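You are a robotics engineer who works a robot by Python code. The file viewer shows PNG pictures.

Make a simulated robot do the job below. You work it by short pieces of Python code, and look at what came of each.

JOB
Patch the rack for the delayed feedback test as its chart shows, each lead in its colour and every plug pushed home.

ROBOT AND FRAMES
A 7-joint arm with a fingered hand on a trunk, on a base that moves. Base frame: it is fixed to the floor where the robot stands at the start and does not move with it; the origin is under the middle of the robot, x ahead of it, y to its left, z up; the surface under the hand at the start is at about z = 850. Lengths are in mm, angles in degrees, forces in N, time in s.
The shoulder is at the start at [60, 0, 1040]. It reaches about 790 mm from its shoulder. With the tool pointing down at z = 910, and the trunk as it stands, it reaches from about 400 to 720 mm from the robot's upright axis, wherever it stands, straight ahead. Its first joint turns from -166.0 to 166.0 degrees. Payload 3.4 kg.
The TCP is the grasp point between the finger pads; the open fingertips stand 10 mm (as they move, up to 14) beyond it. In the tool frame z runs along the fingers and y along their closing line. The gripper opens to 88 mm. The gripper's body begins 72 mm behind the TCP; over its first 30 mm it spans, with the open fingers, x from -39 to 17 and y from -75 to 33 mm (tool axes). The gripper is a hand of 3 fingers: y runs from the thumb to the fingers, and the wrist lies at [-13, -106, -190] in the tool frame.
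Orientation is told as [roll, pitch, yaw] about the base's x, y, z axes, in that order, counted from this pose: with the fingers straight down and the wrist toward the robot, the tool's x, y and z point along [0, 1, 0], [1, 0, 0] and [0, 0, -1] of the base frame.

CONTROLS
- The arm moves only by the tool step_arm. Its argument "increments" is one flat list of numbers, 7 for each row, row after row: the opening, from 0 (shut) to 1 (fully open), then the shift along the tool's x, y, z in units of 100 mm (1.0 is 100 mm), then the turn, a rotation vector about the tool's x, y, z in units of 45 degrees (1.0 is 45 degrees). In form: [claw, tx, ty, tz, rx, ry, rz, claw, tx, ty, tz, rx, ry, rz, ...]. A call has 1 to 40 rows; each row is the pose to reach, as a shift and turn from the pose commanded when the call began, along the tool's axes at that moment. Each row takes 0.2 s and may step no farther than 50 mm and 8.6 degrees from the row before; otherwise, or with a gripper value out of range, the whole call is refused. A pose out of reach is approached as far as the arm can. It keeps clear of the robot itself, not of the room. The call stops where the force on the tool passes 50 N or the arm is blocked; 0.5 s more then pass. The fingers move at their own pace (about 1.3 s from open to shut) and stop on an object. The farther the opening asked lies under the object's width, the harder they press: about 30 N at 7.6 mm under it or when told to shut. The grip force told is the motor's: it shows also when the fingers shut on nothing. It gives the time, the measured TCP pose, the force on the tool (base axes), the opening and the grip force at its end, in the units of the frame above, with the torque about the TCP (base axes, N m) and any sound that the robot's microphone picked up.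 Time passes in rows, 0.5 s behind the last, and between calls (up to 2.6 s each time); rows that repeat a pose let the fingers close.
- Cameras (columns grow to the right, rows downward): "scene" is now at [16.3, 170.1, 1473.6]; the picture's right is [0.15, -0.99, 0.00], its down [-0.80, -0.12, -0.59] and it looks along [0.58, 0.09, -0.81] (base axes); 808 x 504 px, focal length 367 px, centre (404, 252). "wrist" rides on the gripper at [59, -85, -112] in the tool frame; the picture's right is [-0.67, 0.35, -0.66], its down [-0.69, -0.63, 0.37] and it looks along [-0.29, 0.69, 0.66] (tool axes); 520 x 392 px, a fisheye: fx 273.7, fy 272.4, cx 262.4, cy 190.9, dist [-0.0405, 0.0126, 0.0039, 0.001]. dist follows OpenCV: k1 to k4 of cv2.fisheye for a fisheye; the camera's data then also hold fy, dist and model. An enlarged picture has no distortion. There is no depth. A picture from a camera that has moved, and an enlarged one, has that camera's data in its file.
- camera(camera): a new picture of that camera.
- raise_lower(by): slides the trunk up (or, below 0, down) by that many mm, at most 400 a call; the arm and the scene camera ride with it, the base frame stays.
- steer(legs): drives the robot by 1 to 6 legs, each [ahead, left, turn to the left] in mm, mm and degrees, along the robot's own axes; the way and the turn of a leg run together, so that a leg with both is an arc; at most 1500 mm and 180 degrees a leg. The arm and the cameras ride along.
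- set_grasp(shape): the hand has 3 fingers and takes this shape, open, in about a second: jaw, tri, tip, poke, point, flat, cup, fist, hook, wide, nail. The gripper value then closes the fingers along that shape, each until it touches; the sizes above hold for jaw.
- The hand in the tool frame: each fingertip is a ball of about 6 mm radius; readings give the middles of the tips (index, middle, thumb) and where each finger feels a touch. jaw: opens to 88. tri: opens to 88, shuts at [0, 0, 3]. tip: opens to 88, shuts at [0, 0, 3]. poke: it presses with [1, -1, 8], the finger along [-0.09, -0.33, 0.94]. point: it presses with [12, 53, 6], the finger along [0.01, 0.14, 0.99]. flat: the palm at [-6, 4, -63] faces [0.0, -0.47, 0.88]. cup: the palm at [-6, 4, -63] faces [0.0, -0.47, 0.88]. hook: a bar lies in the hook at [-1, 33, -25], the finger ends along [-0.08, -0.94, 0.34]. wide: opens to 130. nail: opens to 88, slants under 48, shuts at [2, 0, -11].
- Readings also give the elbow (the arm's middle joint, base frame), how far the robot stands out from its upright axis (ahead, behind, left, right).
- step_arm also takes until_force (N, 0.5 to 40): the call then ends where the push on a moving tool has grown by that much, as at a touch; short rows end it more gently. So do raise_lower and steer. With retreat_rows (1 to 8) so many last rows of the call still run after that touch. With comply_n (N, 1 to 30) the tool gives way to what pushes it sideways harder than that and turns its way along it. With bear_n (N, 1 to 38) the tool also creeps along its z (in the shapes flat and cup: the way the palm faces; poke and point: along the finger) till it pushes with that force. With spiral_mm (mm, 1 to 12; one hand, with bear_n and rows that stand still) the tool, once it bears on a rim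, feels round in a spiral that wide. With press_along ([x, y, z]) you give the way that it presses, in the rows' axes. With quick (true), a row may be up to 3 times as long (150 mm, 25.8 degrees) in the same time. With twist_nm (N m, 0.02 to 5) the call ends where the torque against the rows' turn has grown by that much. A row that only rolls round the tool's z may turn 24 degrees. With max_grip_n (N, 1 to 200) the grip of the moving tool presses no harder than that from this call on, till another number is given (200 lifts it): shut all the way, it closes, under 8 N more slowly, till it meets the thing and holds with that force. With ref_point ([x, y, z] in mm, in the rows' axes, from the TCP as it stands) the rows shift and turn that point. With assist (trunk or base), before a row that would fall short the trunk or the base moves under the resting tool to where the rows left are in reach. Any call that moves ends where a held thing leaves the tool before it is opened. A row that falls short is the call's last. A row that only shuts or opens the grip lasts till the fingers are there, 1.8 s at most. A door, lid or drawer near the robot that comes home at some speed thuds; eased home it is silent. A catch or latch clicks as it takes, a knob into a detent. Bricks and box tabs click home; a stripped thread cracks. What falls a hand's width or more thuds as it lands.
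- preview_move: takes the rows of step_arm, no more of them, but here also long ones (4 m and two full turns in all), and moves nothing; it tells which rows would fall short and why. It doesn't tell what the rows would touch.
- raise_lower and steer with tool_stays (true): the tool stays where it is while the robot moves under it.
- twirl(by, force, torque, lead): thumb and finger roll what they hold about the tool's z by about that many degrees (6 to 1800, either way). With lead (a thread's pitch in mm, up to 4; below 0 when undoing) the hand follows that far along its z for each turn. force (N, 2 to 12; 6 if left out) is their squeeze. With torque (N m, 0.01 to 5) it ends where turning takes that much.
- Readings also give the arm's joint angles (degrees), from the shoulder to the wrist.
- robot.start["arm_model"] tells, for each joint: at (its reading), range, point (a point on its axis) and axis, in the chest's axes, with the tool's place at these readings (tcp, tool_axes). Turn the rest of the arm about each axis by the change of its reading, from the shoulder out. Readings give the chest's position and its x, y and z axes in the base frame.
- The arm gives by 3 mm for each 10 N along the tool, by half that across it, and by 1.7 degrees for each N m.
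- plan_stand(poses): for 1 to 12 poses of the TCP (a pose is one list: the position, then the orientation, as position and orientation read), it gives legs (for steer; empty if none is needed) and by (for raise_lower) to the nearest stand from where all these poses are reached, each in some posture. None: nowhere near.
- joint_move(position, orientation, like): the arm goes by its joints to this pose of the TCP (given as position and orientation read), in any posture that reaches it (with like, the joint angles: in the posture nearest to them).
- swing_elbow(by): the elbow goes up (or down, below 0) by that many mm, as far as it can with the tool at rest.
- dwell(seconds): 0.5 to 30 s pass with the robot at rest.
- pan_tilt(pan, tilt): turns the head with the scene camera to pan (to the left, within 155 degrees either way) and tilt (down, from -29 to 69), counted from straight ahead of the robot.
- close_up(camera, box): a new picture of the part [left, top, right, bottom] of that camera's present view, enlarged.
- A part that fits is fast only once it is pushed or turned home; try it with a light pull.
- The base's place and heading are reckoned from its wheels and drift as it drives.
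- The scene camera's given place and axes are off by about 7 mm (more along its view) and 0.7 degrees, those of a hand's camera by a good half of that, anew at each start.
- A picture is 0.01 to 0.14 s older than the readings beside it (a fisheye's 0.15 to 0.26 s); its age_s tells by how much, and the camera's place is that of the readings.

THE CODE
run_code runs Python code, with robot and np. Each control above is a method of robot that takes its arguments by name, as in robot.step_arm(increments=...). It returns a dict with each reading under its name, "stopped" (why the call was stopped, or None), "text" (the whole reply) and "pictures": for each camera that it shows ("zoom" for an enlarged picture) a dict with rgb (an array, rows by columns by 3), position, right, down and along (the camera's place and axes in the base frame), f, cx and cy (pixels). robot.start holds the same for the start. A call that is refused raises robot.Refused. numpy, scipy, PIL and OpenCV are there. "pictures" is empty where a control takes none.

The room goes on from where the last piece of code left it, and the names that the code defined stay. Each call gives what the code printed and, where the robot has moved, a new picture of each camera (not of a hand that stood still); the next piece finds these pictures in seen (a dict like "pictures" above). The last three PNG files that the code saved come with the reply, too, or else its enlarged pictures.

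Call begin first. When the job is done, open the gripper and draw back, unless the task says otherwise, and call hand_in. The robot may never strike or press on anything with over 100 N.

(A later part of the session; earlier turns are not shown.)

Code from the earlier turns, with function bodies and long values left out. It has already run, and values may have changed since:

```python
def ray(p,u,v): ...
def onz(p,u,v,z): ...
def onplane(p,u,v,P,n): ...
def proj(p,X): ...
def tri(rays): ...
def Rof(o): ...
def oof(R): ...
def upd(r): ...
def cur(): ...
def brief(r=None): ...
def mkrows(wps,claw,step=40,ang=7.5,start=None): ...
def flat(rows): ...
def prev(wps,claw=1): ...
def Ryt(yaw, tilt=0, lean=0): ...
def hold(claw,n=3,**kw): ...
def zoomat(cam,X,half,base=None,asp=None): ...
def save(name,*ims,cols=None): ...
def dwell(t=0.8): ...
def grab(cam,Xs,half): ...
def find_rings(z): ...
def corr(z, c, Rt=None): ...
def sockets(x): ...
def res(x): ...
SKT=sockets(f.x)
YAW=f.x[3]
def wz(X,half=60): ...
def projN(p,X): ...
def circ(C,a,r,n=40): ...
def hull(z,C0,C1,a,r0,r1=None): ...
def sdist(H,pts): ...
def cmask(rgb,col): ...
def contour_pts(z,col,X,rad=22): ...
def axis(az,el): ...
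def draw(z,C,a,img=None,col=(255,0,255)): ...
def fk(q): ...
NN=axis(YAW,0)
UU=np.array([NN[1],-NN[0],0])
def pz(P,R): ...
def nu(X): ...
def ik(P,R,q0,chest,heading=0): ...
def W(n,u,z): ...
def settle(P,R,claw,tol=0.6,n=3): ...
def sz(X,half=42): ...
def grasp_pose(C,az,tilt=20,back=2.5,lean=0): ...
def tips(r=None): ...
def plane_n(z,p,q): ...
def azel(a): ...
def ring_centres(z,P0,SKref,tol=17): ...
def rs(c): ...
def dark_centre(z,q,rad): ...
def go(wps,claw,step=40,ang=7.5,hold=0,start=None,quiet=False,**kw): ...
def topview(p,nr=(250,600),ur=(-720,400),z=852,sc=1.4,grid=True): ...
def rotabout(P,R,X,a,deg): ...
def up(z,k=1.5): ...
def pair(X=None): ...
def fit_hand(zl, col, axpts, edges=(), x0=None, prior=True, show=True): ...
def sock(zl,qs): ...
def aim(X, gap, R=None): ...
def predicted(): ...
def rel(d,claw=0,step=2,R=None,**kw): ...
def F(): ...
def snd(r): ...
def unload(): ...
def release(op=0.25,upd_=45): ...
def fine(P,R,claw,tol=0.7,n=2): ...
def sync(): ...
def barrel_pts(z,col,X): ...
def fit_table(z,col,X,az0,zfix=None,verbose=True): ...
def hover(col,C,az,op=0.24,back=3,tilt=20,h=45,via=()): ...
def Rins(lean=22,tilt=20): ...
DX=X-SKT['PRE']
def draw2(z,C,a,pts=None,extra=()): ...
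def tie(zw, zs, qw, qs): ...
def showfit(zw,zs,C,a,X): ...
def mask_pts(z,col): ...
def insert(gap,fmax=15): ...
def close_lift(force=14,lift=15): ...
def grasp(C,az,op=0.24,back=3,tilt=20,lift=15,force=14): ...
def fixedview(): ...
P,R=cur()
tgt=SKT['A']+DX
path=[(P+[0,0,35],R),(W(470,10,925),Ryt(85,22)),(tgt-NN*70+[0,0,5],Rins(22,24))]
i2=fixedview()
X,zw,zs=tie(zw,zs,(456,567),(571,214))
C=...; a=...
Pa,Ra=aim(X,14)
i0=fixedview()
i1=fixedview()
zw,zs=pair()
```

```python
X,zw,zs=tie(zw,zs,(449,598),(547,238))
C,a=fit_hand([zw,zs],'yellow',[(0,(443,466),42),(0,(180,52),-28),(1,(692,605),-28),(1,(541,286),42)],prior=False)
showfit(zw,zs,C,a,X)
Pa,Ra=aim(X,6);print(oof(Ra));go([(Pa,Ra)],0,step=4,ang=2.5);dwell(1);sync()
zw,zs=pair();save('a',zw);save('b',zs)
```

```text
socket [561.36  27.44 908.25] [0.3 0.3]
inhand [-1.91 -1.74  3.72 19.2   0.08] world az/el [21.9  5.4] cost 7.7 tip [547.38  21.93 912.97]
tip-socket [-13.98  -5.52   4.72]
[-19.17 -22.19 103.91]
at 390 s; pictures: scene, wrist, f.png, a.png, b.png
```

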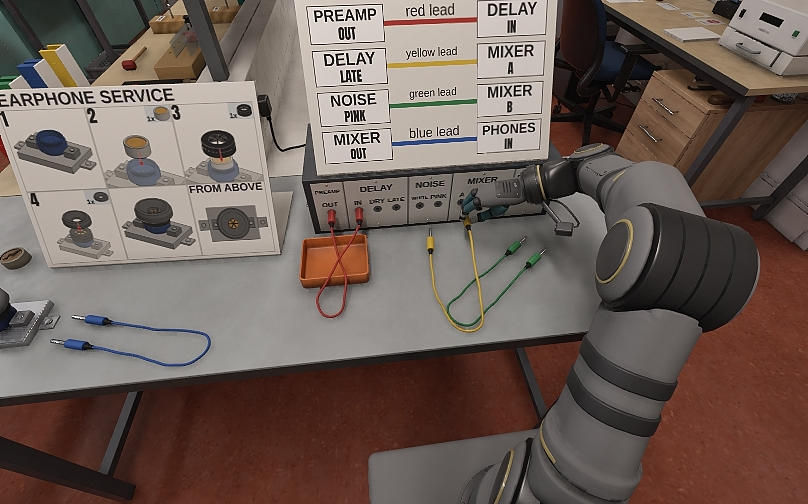

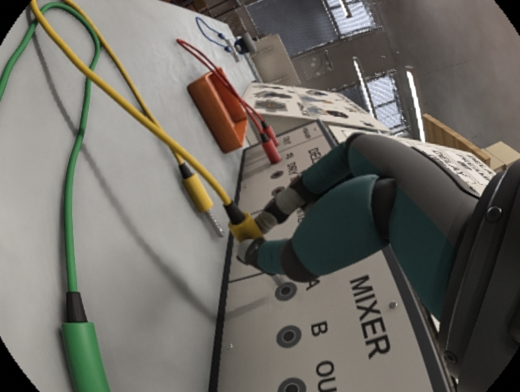

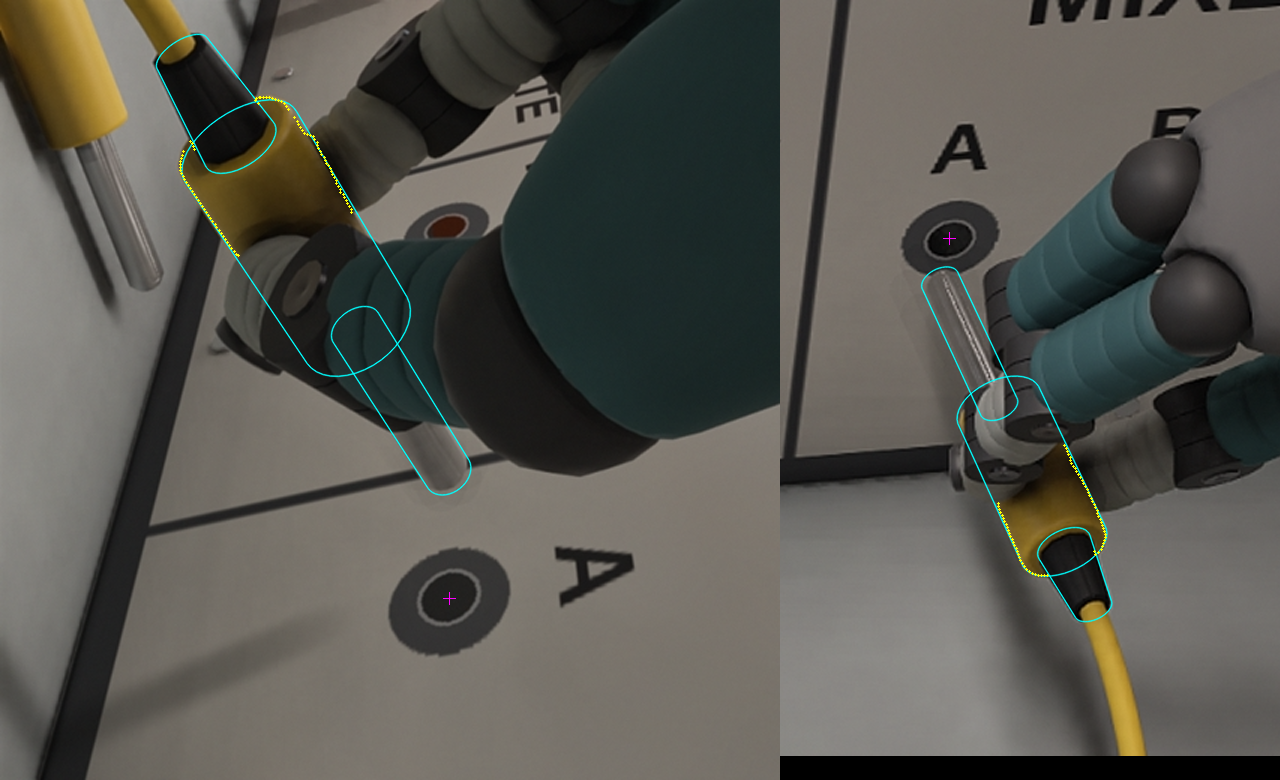

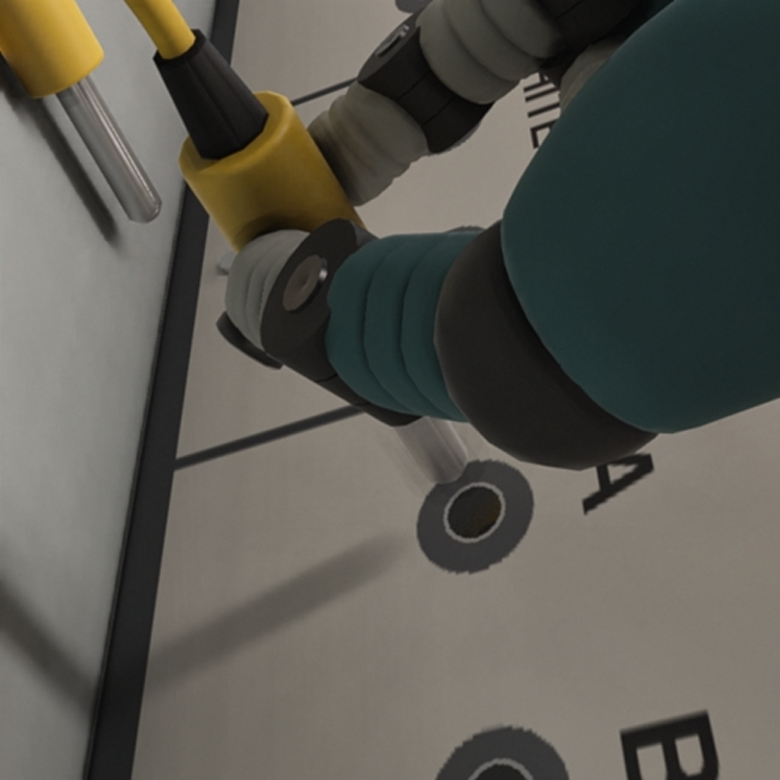

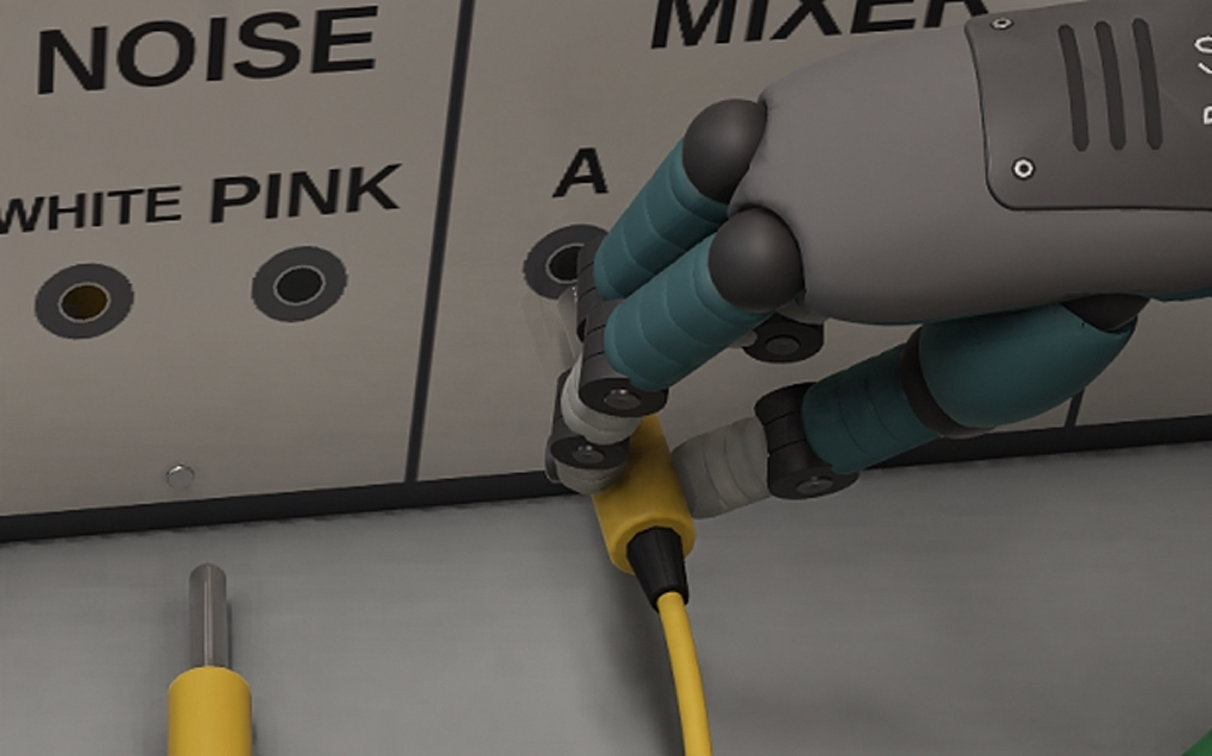

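```python
X,zw,zs=tie(zw,zs,(474,513),(571,262))
C,a=fit_hand([zw,zs],'yellow',[(0,(443,460),42),(0,(180,47),-28),(1,(672,597),-28)],[(1,(560,310),3.15)],prior=False)
showfit(zw,zs,C,a,X)
e=nu(C+a*45-X)
if np.abs(e[1:]).max()<3 and abs(azel(a)[0]-YAW)<2.5:
    rel(-UU*e[1]-np.array([0,0,e[2]]),hold=1);dwell(0.5)
    h=insert(-e[0],fmax=17);print(h)
    zw,zs=pair();save('a',zw,zs['rgb'][:,250:900])
```

```text
socket [560.86  27.31 908.11] [0.07 0.07]
inhand [-1.54 -1.1   3.8  19.06 -0.07] world az/el [13.7  0.1] cost 8.7 tip [553.79  26.22 907.93]
tip-socket [-7.07 -1.08 -0.18]
first False 8.2 [-0.34 -0.29 -0.27]
11.1 [-3.42  2.4   3.95] 4.6 [] 
13.8 [-5.19  4.1   5.24] 5.0 [] 
16.9 [-6.01  4.54  6.5 ] 5.0 [] 
21.7 [-6.78  4.54  6.33] 8.8 [] 
23.4 [-5.62  4.02  6.34] 5.6 [] 
28.8 [0.66 1.09 2.36] 18.5 [] 
29.1 [2.94 0.63 0.  ] 6.2 [] stop
30.5 [ 0.06 -0.56  1.73] 9.9 [] 
32.4 [-2.22 -1.    2.46] 4.7 [] 
33.4 [-6.78  0.4   1.66] 13.9 [] 
33.0 [-12.36  -1.05   2.63] 9.3 [] stop
33.7 [-10.18  -0.92   1.92] 9.9 [] 
34.2 [-13.61  -1.53   1.43] 17.8 [] 
35.1 [-17.1   -1.16   1.98] 23.6 [] 
[]
at 416 s; pictures: scene, wrist, f.png, a.png
```

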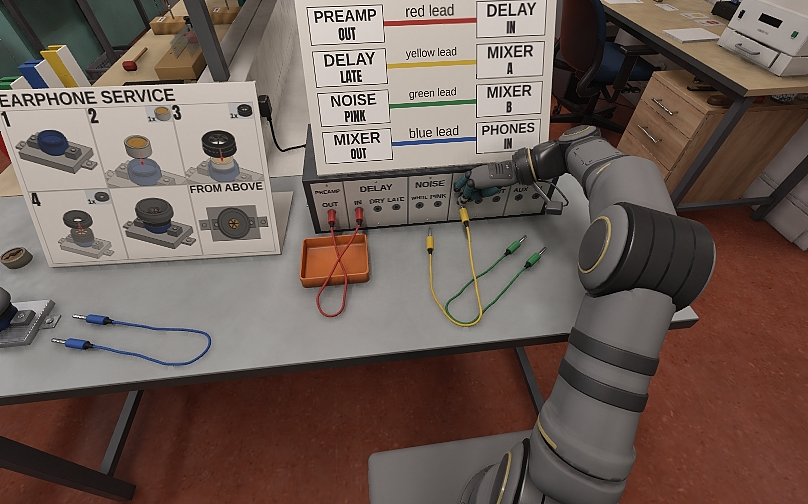

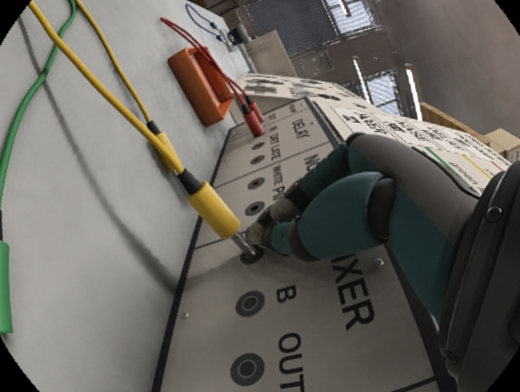

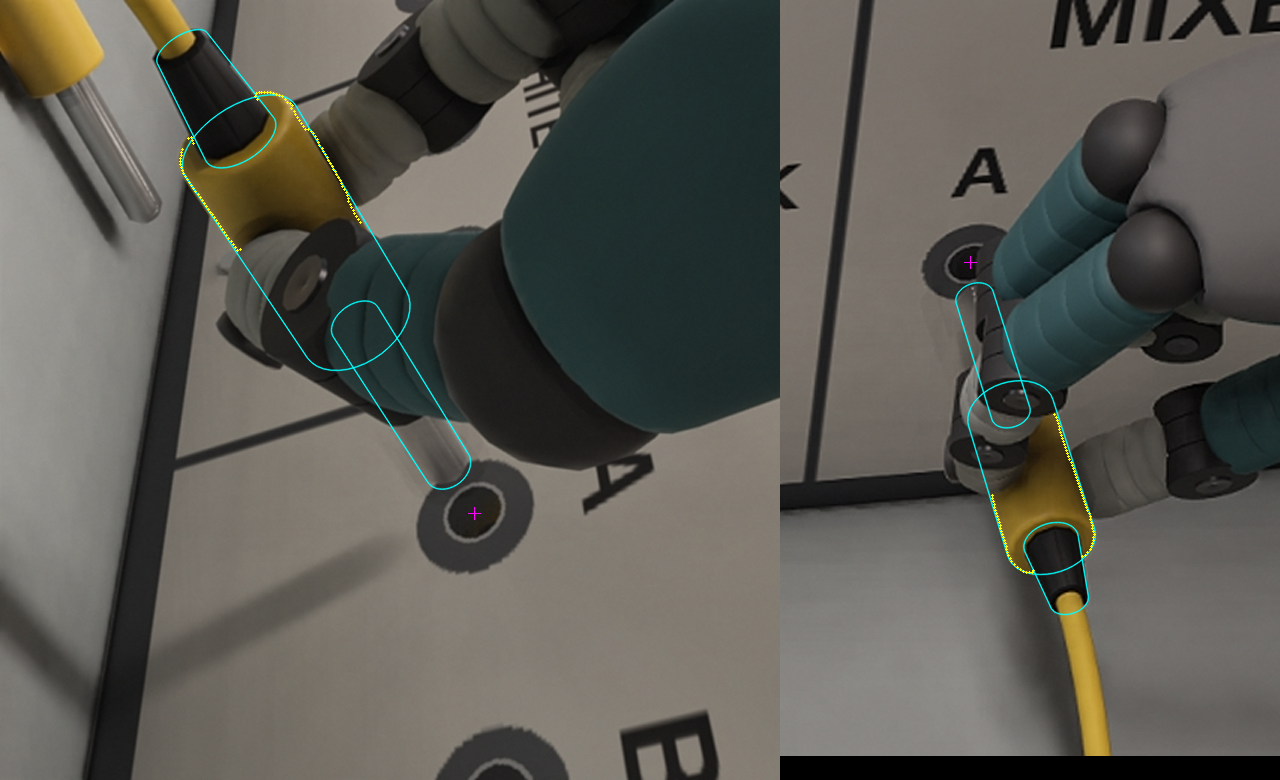

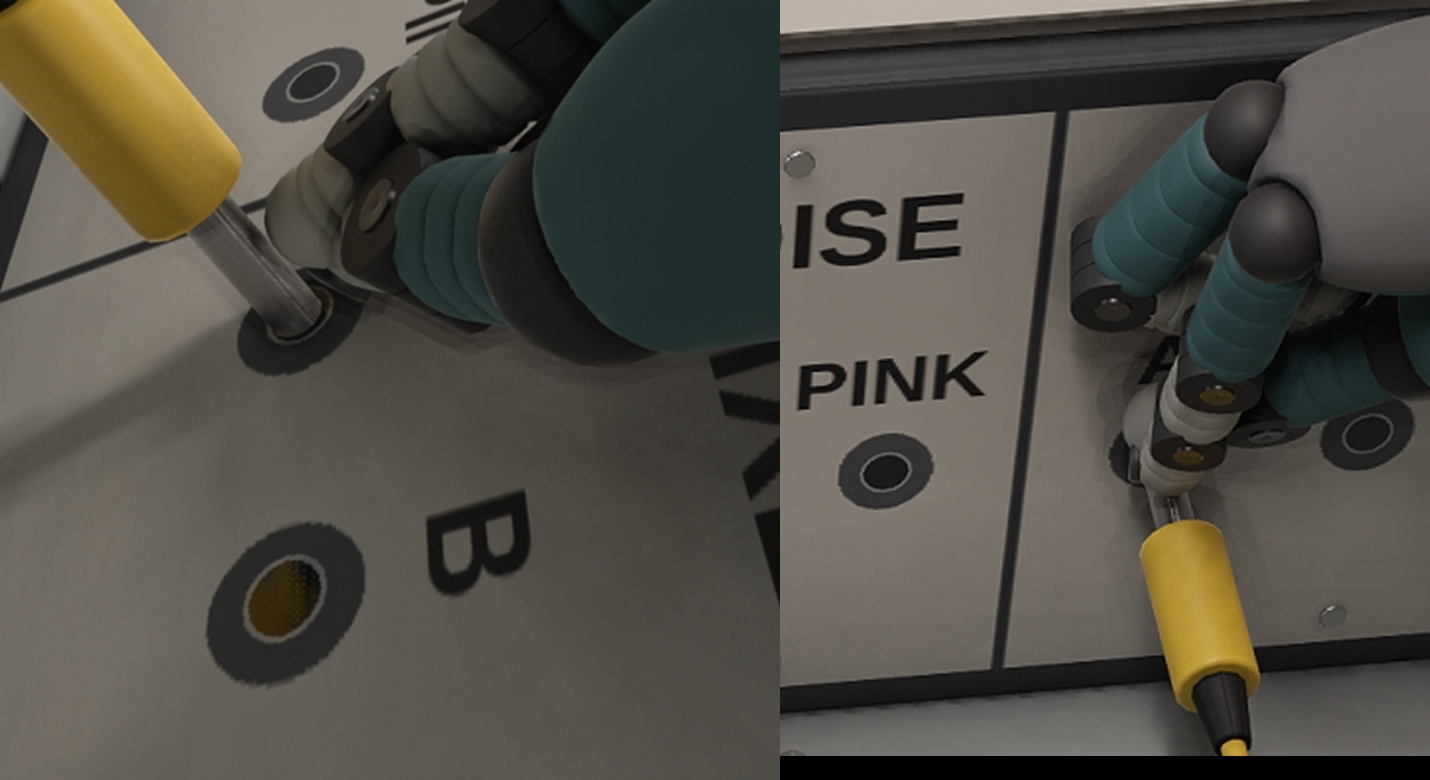

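```python
rel(-NN*5+[0,0,3],step=1.5,hold=1,max_grip_n=6);print(F());tips()
rel(-NN*4+[0,0,22],step=3,hold=1);print(F())
hold(0.25,5);tips()
go([(X-NN*50+[0,0,35],Rins(15,20))],0.25,step=6,ang=3);dwell(1);sync()
zw=up(wz(X-NN*30,62));zs=up(sz(X-NN*30,32));save('a',zw);save('b',zs)
```

```text
[-5.85 -1.77 -1.4 ]
{'position': [538.1, 107.4, 917.5], 'force': [-6.1, 0.3, -1.4], 'torque': [-0.02, 0.05, 0.05], 'gripper_width': 0.0, 'finger_force': 5.8, 'fingertips': [[1.9, -1.0, 2.6], [-7.5, -3.4, -40.5], [-3.6, 0.5, 0.5]], 'touch': None}
[ 0.07  0.12 -0.9 ]
{'position': [536.9, 107.7, 939.7], 'force': [0.0, 0.4, 0.0], 'torque': [0.01, -0.03, 0.01], 'gripper_width': 22.7, 'finger_force': 0.0, 'fingertips': [[-0.8, 17.9, 2.5], [-7.5, -3.4, -40.5], [0.3, -17.3, 1.5]], 'touch': None}
at 425 s; pictures: scene, wrist, a.png, b.png
```

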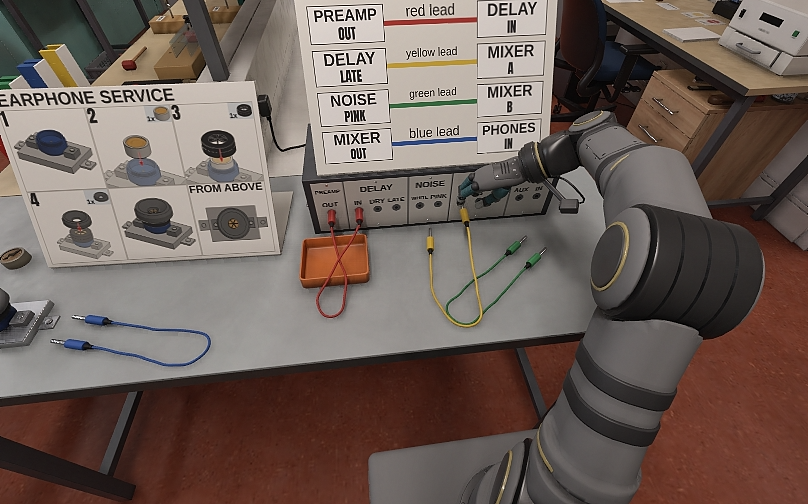

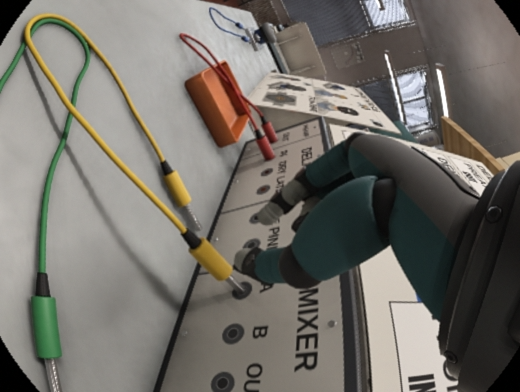

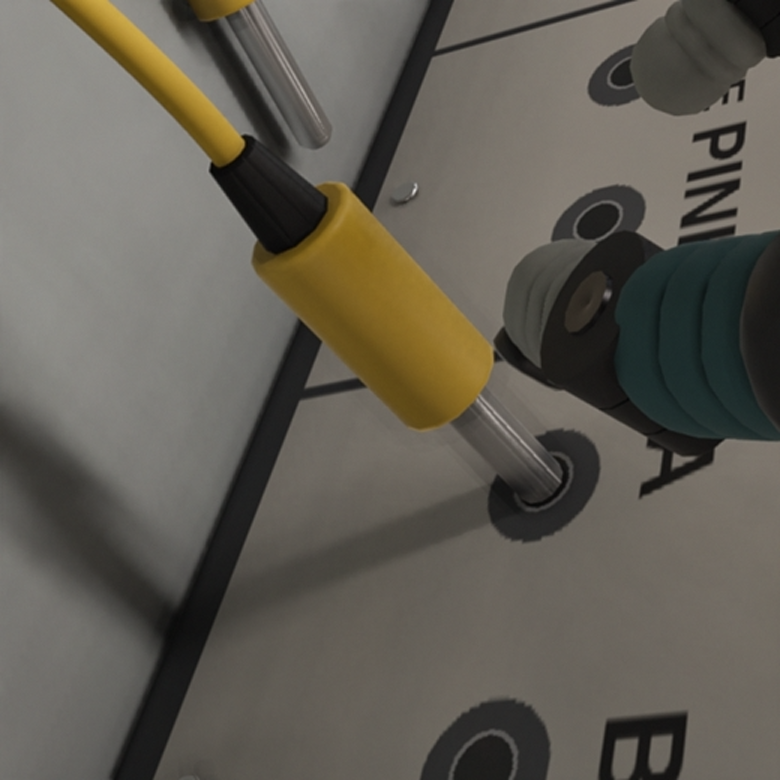

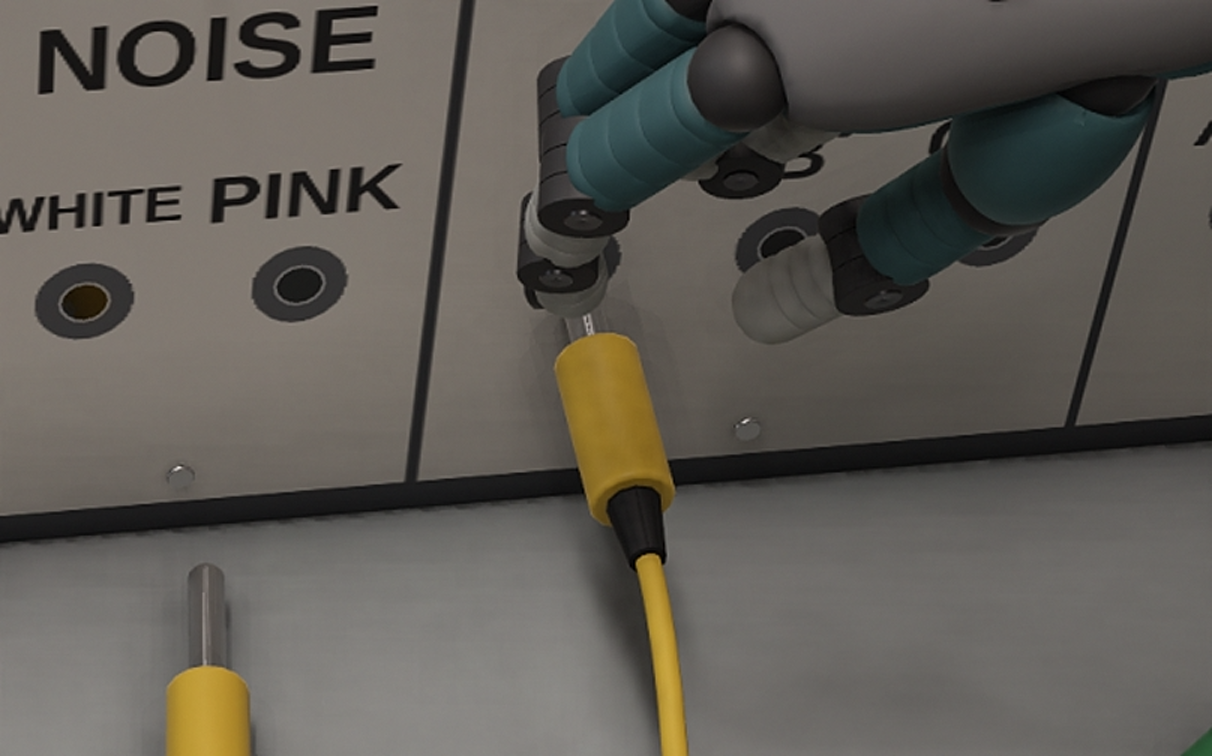

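```python
X,zw,zs=tie(zw,zs,(543,485),(571,262))
P,R=cur();Cg=R.T@(X-NN*35-P);ag=R.T@NN
C,a=fit_hand([zw,zs],'yellow',[(0,(228,152),-28),(1,(648,556),-28),(0,(543,485),35),(1,(571,262),35)][:2],[(0,(455,425),3.15),(0,(530,436),3.15)],x0=np.r_[Cg,20,0],prior=False)
showfit(zw,zs,C,a,X)
Rg=Rins(15,20);Pg=C-NN*2-Rg@np.array([0,-0.5,0.5])
go([(Pg-Rg[:,2]*20,Rg)],0.25,step=6);dwell(0.7);sync()
r=go([(Pg,Rg)],0.25,step=2,until_force=2);dwell(0.7);sync();print(nu(cur()[0]-Pg));tips()
zw,zs=pair();save('a',zw,zs['rgb'][:,250:900])
```

```text
socket [560.69  27.26 908.93] [0.42 0.42]
inhand [ 2.07 -6.51 43.04 24.12  7.47] world az/el [22.3 -1.9] cost 9.8 tip [569.07  16.38 899.17]
tip-socket [  8.38 -10.87  -9.76]
[ 0.52  0.79 -0.69]
{'position': array([513.04, 103.78, 900.53]), 'force': [-0.3, 0.8, -1.1], 'torque': [0.03, 0.01, -0.02], 'gripper_width': 22.7, 'finger_force': 0.0, 'fingertips': [[-0.8, 17.9, 2.5], [-7.5, -3.4, -40.5], [0.3, -17.3, 1.5]], 'touch': None}
at 431 s; pictures: scene, wrist, f.png, a.png
```

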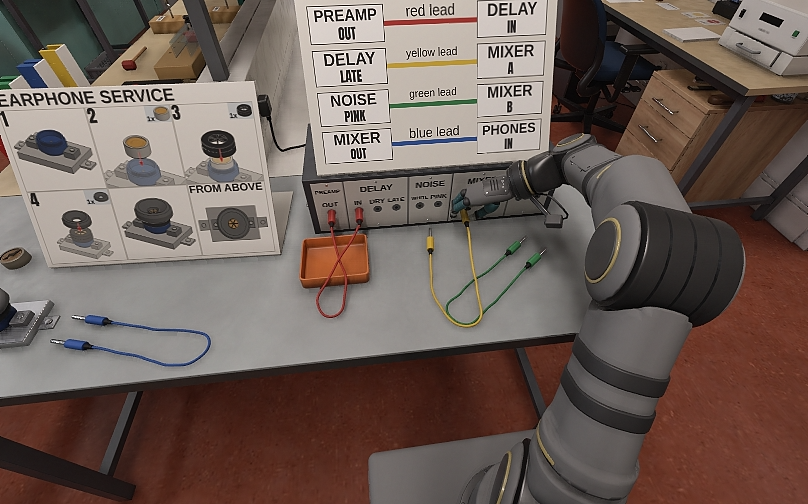

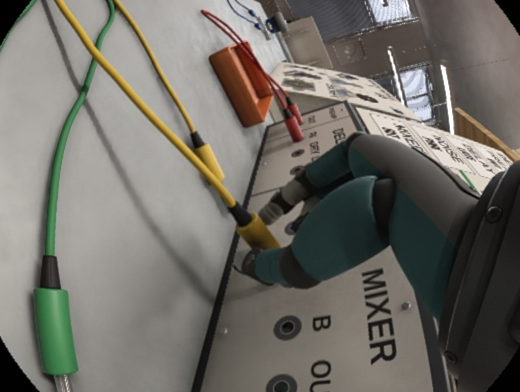

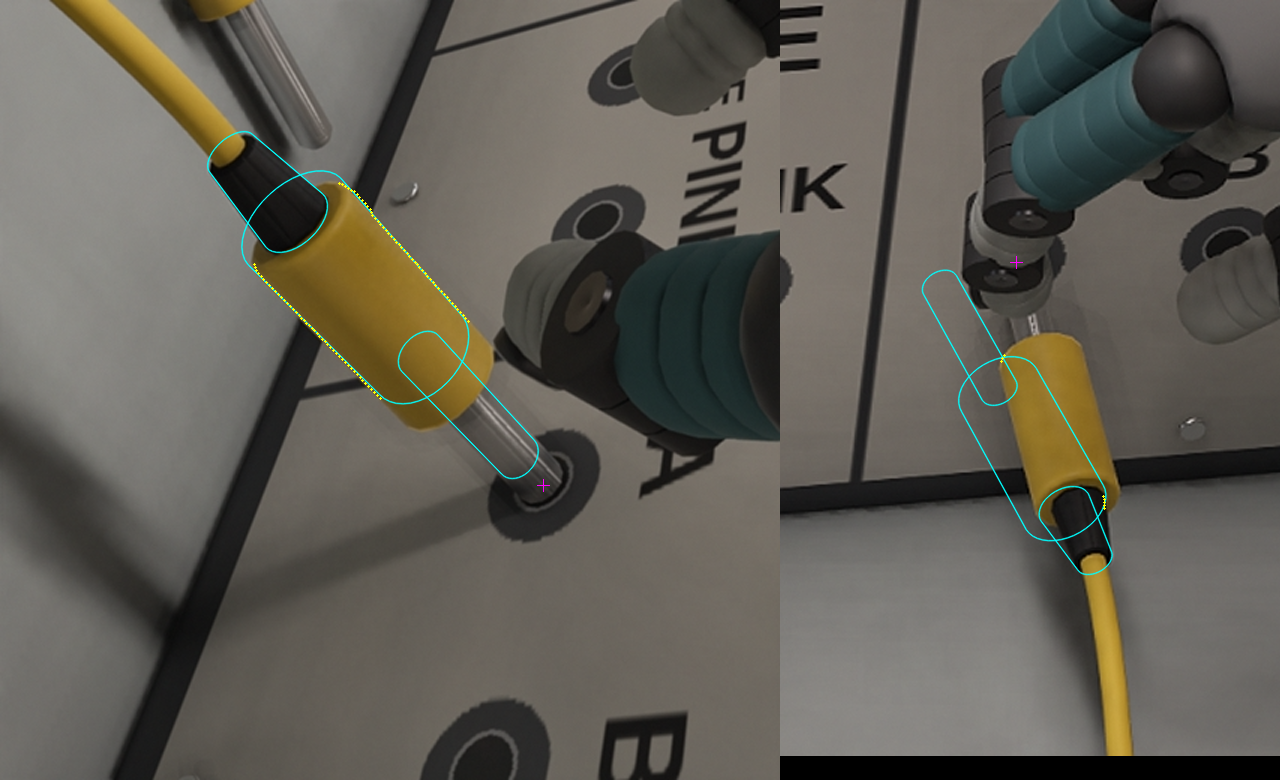

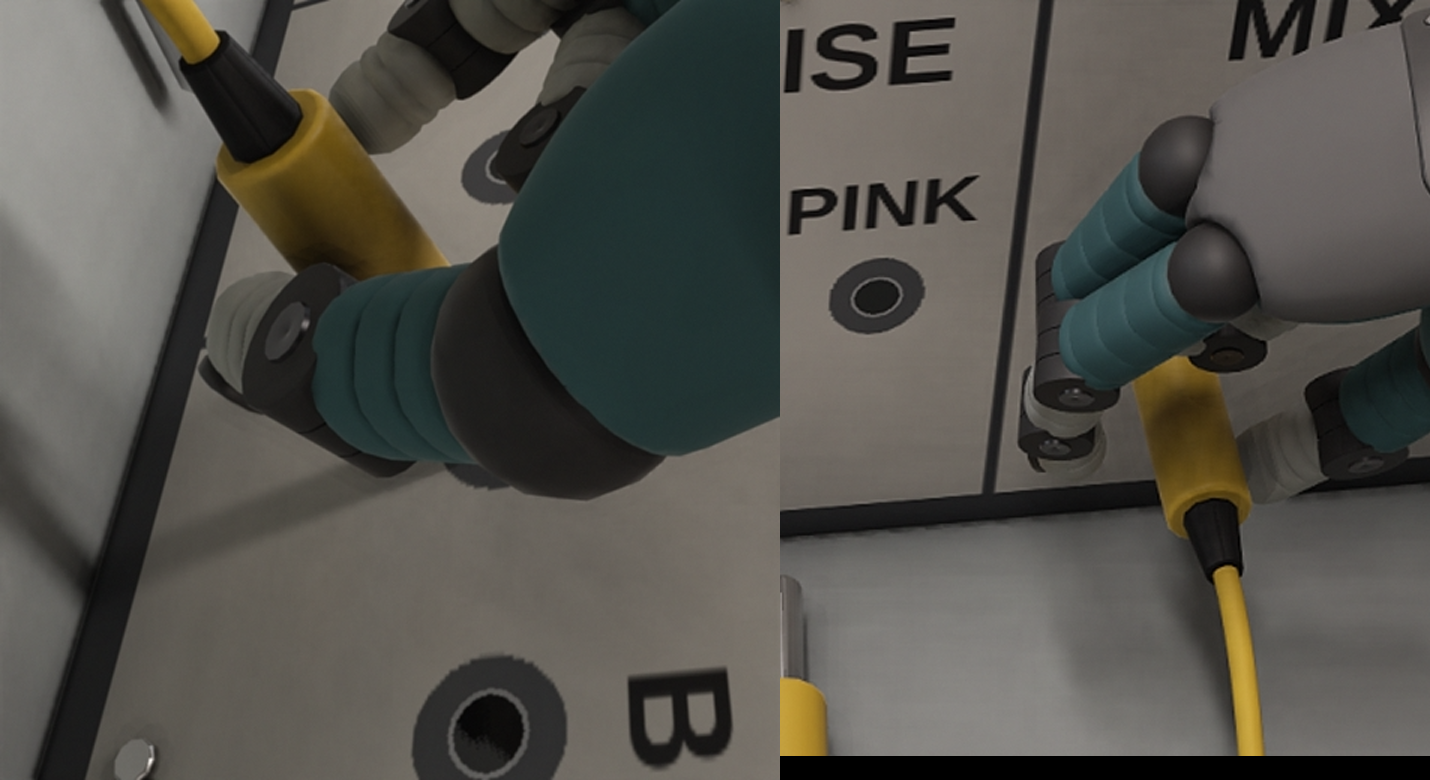

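```python
E,e=tri([ray(zw,203,48),ray(zs,696,570)]);print(nu(E),e,nu(E-X))
a=(X-E)/np.linalg.norm(X-E);C=E+a*28;print(azel(a),'exposed pin',np.linalg.norm(X-E)-43)
Pg=C-NN*1.5-Rg@np.array([0,-0.5,0.5]);print(nu(Pg-cur()[0]))
r=go([(Pg,Rg)],0.25,step=1.5,until_force=2);dwell(0.7);sync();print(nu(cur()[0]-Pg));tips()
zw,zs=pair();save('a',draw2(zw,C,a),draw2(zs,C,a)[:,250:900])
```

```text
[496.49  26.86 901.3 ] [0.26017144723470303, 0.2601714472348457] [-64.2   -0.4   -7.64]
(np.float64(13.634233989395923), np.float64(6.782308331183271)) exposed pin 21.65342874564854
[-0.29  3.35  4.65]
[-0.33 -0.53  0.36]
{'position': array([513.12, 100.9 , 905.54]), 'force': [-0.2, -0.9, 0.9], 'torque': [0.01, -0.02, 0.0], 'gripper_width': 22.7, 'finger_force': 0.0, 'fingertips': [[-0.8, 17.9, 2.5], [-7.5, -3.4, -40.5], [0.3, -17.3, 1.5]], 'touch': None}
at 433 s; pictures: scene, wrist, a.png
```

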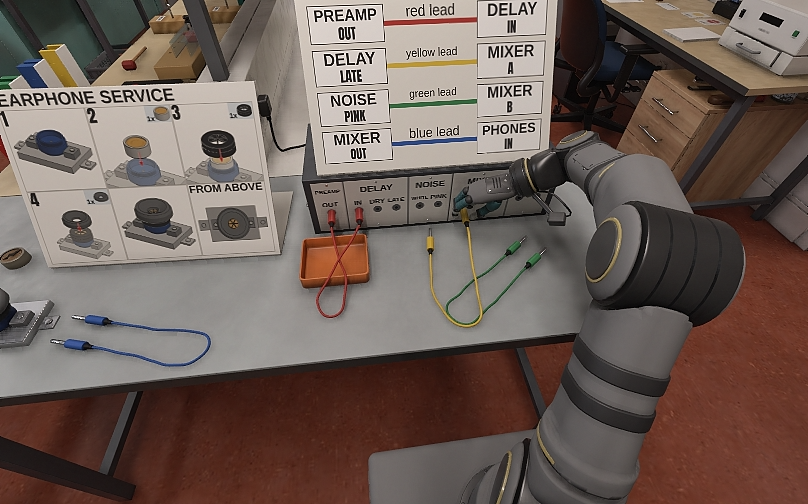

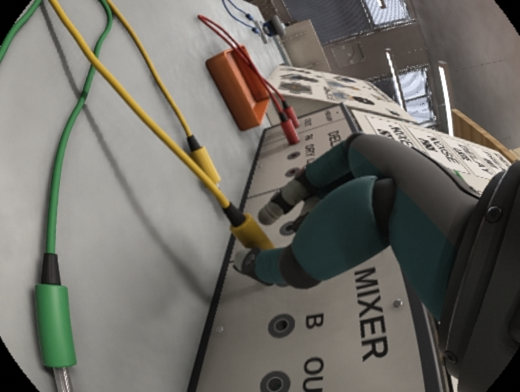

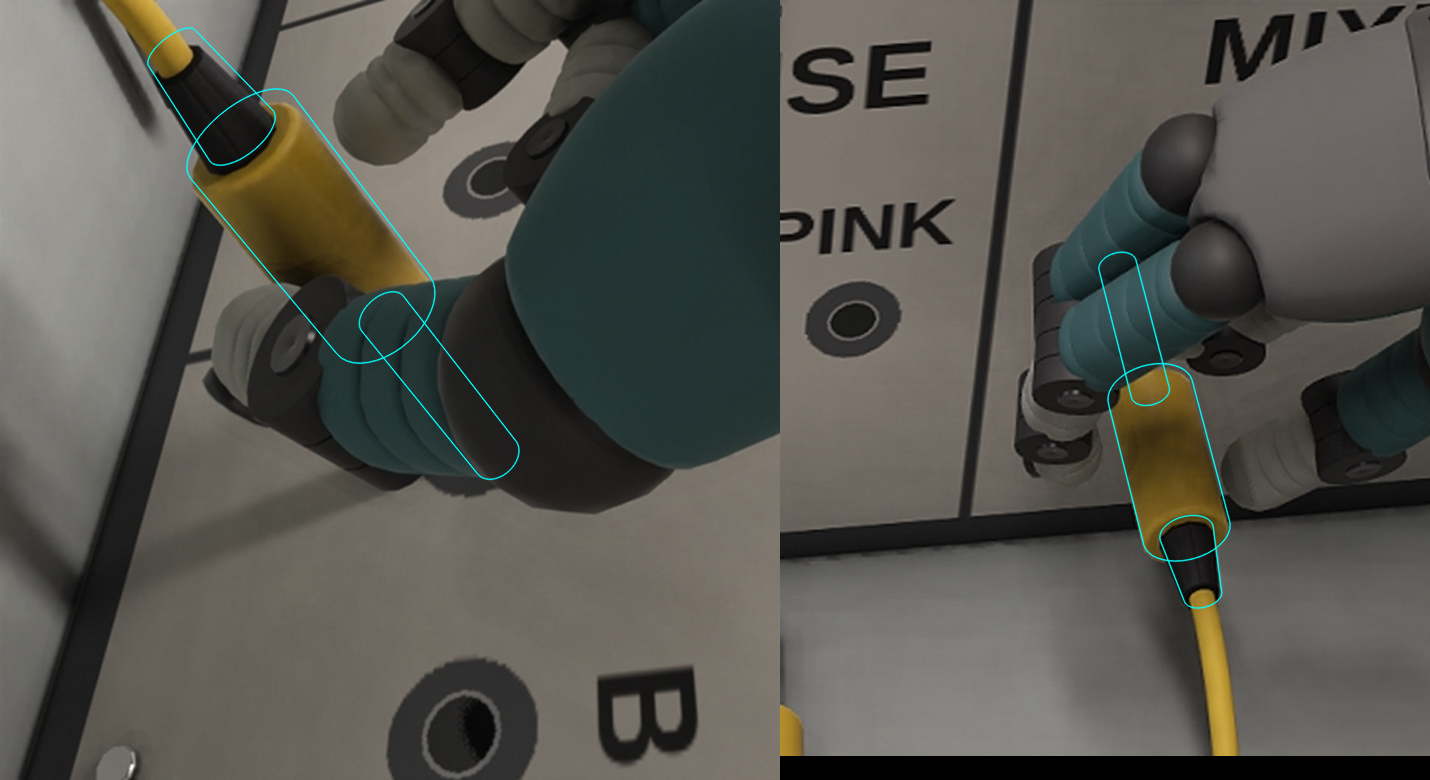

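```python
def push(depth0,grip=16,fmax=17):
    # depth0: mm of pin already inside
    P0=cur()[0];heard=[];hold(0,2,max_grip_n=grip);cmd=depth0
    for i in range(16):
        d=3.5 if cmd<24 else 2
        r=rel(NN*d,step=1,until_force=9,hold=2,quiet=True);cmd+=d;heard+=snd(r)
        t=(cur()[0]-P0)@NN+depth0;ft=np.array(r['fingertips']);tc=r.get('touch') or [None]*3
        dz=[None if tc[k] is None else round(tc[k][2]-ft[k][2],1) for k in (0,2)]
        print(round(t,1),F(),r['finger_force'],'gap %.1f'%(ft[0][1]-ft[2][1]),'x',ft[0][0],ft[2][0],dz,snd(r),'stop' if r['stopped'] else '')
        if F()[0]<-fmax or np.abs(F()[1:]).max()>5 or t>37 or ft[0][1]-ft[2][1]<16.5: break
    return heard
hold(0,6,max_grip_n=7);tips();print(F())
rel([0,0,3.5],step=1,hold=2);tips();print(F())
i0=fixedview()
h=push(8.5);print(h)
zw,zs=pair();save('a',i0,zw,zs['rgb'][:,250:900])
```

```text
{'position': [511.6, 101.7, 904.9], 'force': [0.4, -1.0, 0.0], 'torque': [-0.03, 0.02, 0.03], 'gripper_width': 10.8, 'finger_force': 6.8, 'fingertips': [[0.0, 9.0, 3.7], [-6.3, -3.2, -46.9], [0.0, -11.2, 1.7]], 'touch': [[1.5, 7.3, 3.3], None, [-0.4, -6.1, 2.9]]}
[0.   0.24 0.12]
{'position': [512.7, 101.5, 909.4], 'force': [0.0, -0.6, -0.7], 'torque': [-0.01, -0.01, -0.01], 'gripper_width': 10.7, 'finger_force': 7.1, 'fingertips': [[0.0, 9.0, 3.7], [-7.1, -2.7, -48.6], [0.0, -11.2, 1.7]], 'touch': [[1.6, 7.3, 3.3], None, [-0.2, -6.9, 2.6]]}
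[-0.1   0.1  -0.65]
10.1 [-2.81  0.67 -0.05] 16.2 gap 19.2 x 0.4 1.3 [np.float64(-0.8), np.float64(1.6)] [] 
16.4 [-6.33  0.3   0.84] 16.0 gap 19.2 x 0.4 1.3 [np.float64(-0.3), np.float64(1.1)] [] 
17.4 [-7.12  1.18  1.68] 16.2 gap 19.2 x 0.4 1.3 [np.float64(-1.1), np.float64(1.2)] [] 
20.6 [-9.07  1.17  1.68] 16.3 gap 19.2 x 0.4 1.3 [np.float64(-0.6), np.float64(1.4)] [] 
21.3 [-12.46   1.8    1.92] 16.3 gap 19.2 x 0.4 1.3 [np.float64(-1.3), np.float64(1.0)] [] 
24.5 [-13.13   2.71   1.58] 16.0 gap 19.2 x 0.4 1.3 [np.float64(-1.3), np.float64(2.3)] [] 
27.4 [-11.46   2.94   1.36] 16.2 gap 19.2 x 0.4 1.3 [np.float64(-1.0), np.float64(1.6)] [] 
28.2 [-10.34   2.15   1.14] 15.5 gap 19.2 x 0.4 1.3 [np.float64(-0.6), np.float64(1.7)] [] 
32.2 [-11.01   2.08   0.68] 16.0 gap 19.2 x 0.4 1.3 [np.float64(-0.6), np.float64(2.1)] [('heard', 'snap')] 
32.3 [-11.23   3.08   2.38] 15.9 gap 19.2 x 0.4 1.3 [np.float64(-0.5), np.float64(1.7)] [] 
31.7 [-13.9    1.56  -0.47] 15.6 gap 19.2 x 0.4 1.3 [np.float64(-0.6), np.float64(0.5)] [] 
34.8 [-17.94   2.03   1.26] 15.5 gap 20.0 x 0.4 3.8 [np.float64(-1.0), np.float64(0.6)] [] 
[('heard', 'snap')]
at 451 s; pictures: scene, wrist, a.png
```

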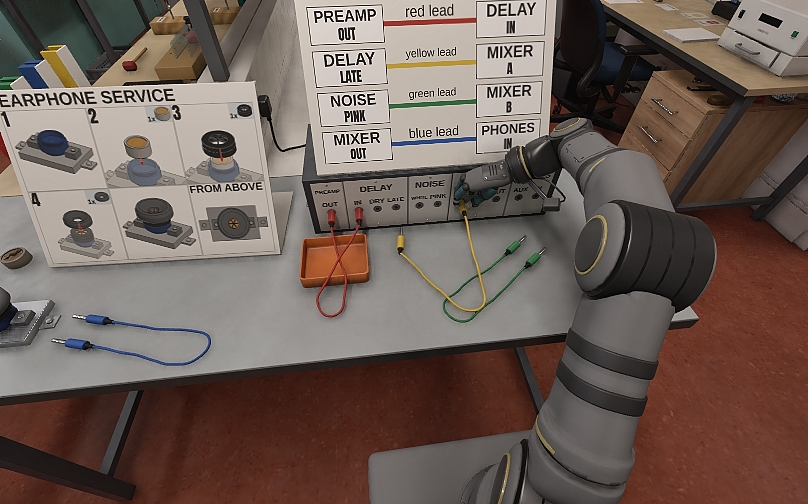

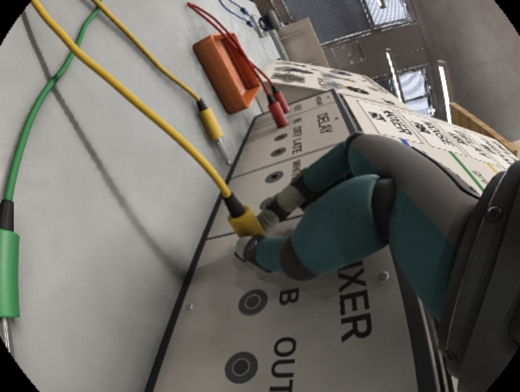

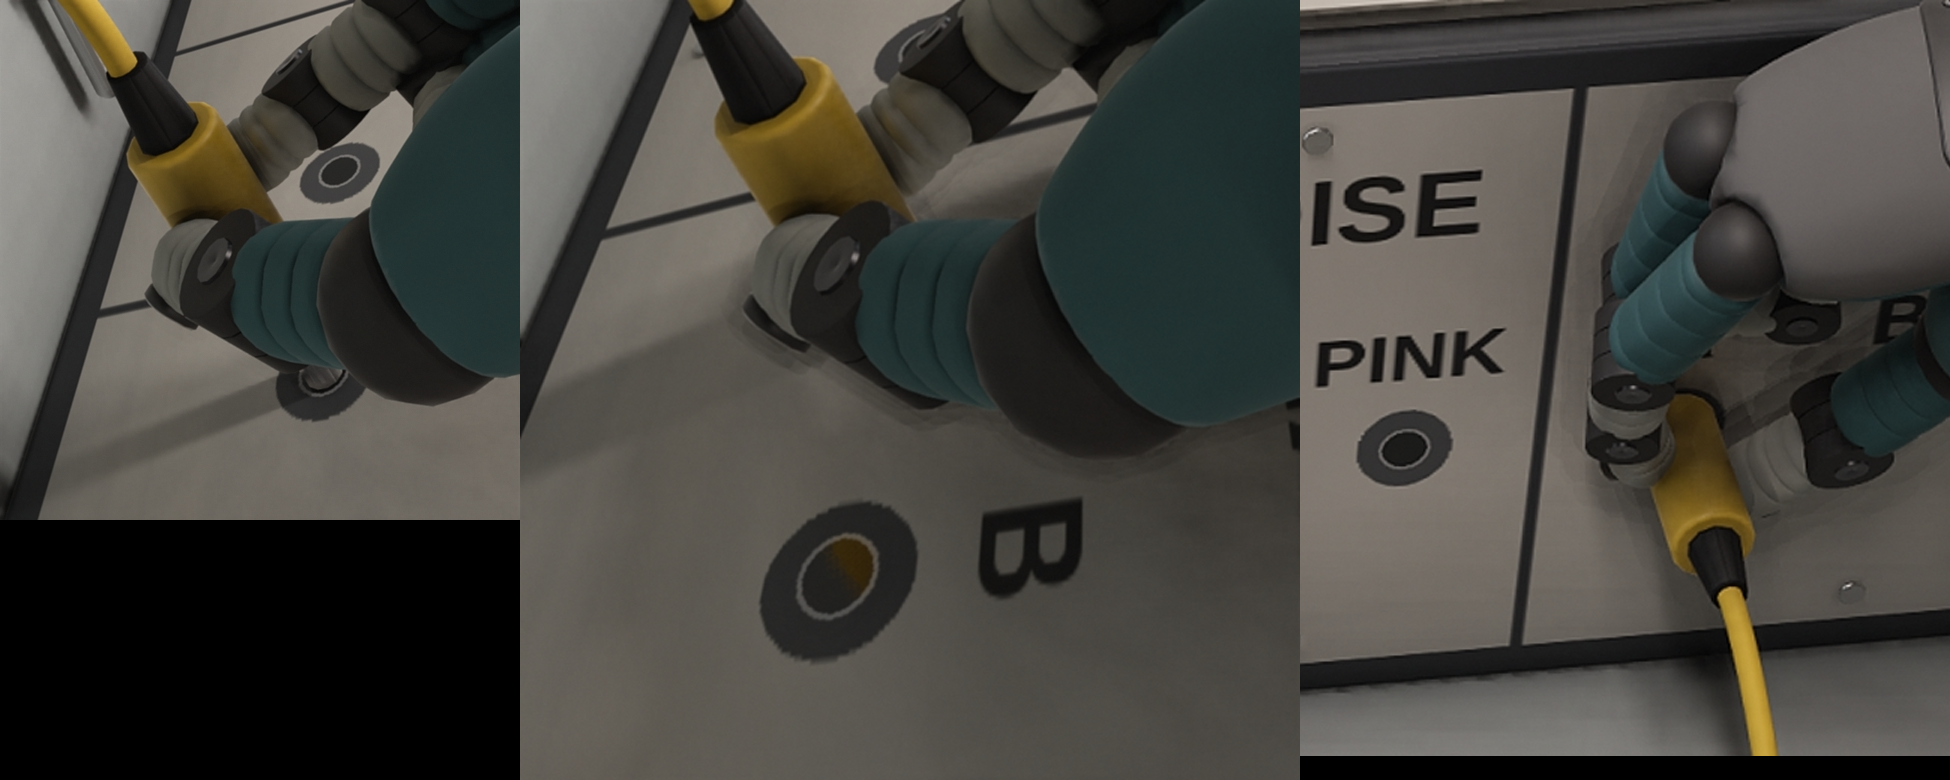

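```python
unload();release(0.25)
go([(W(490,-40,965),Rins(5,20)),(W(490,-95,930),Rins(0,20))],0.25,step=12);dwell(1.2);sync()
zw=wz(W(505,-95,857),60)
C,az=fit_table(zw,'yellow',W(505,-95,857),14)
save('a',draw2(zw,C,axis(az,0)),sz(W(520,-40,880),45))
```

```text
unloaded [-2.61  2.49  4.55]
[]
yellow [ 513.12 -101.81  856.6 ] az 5.4 res 0.15 mm
at 463 s; pictures: scene, wrist, a.png
```

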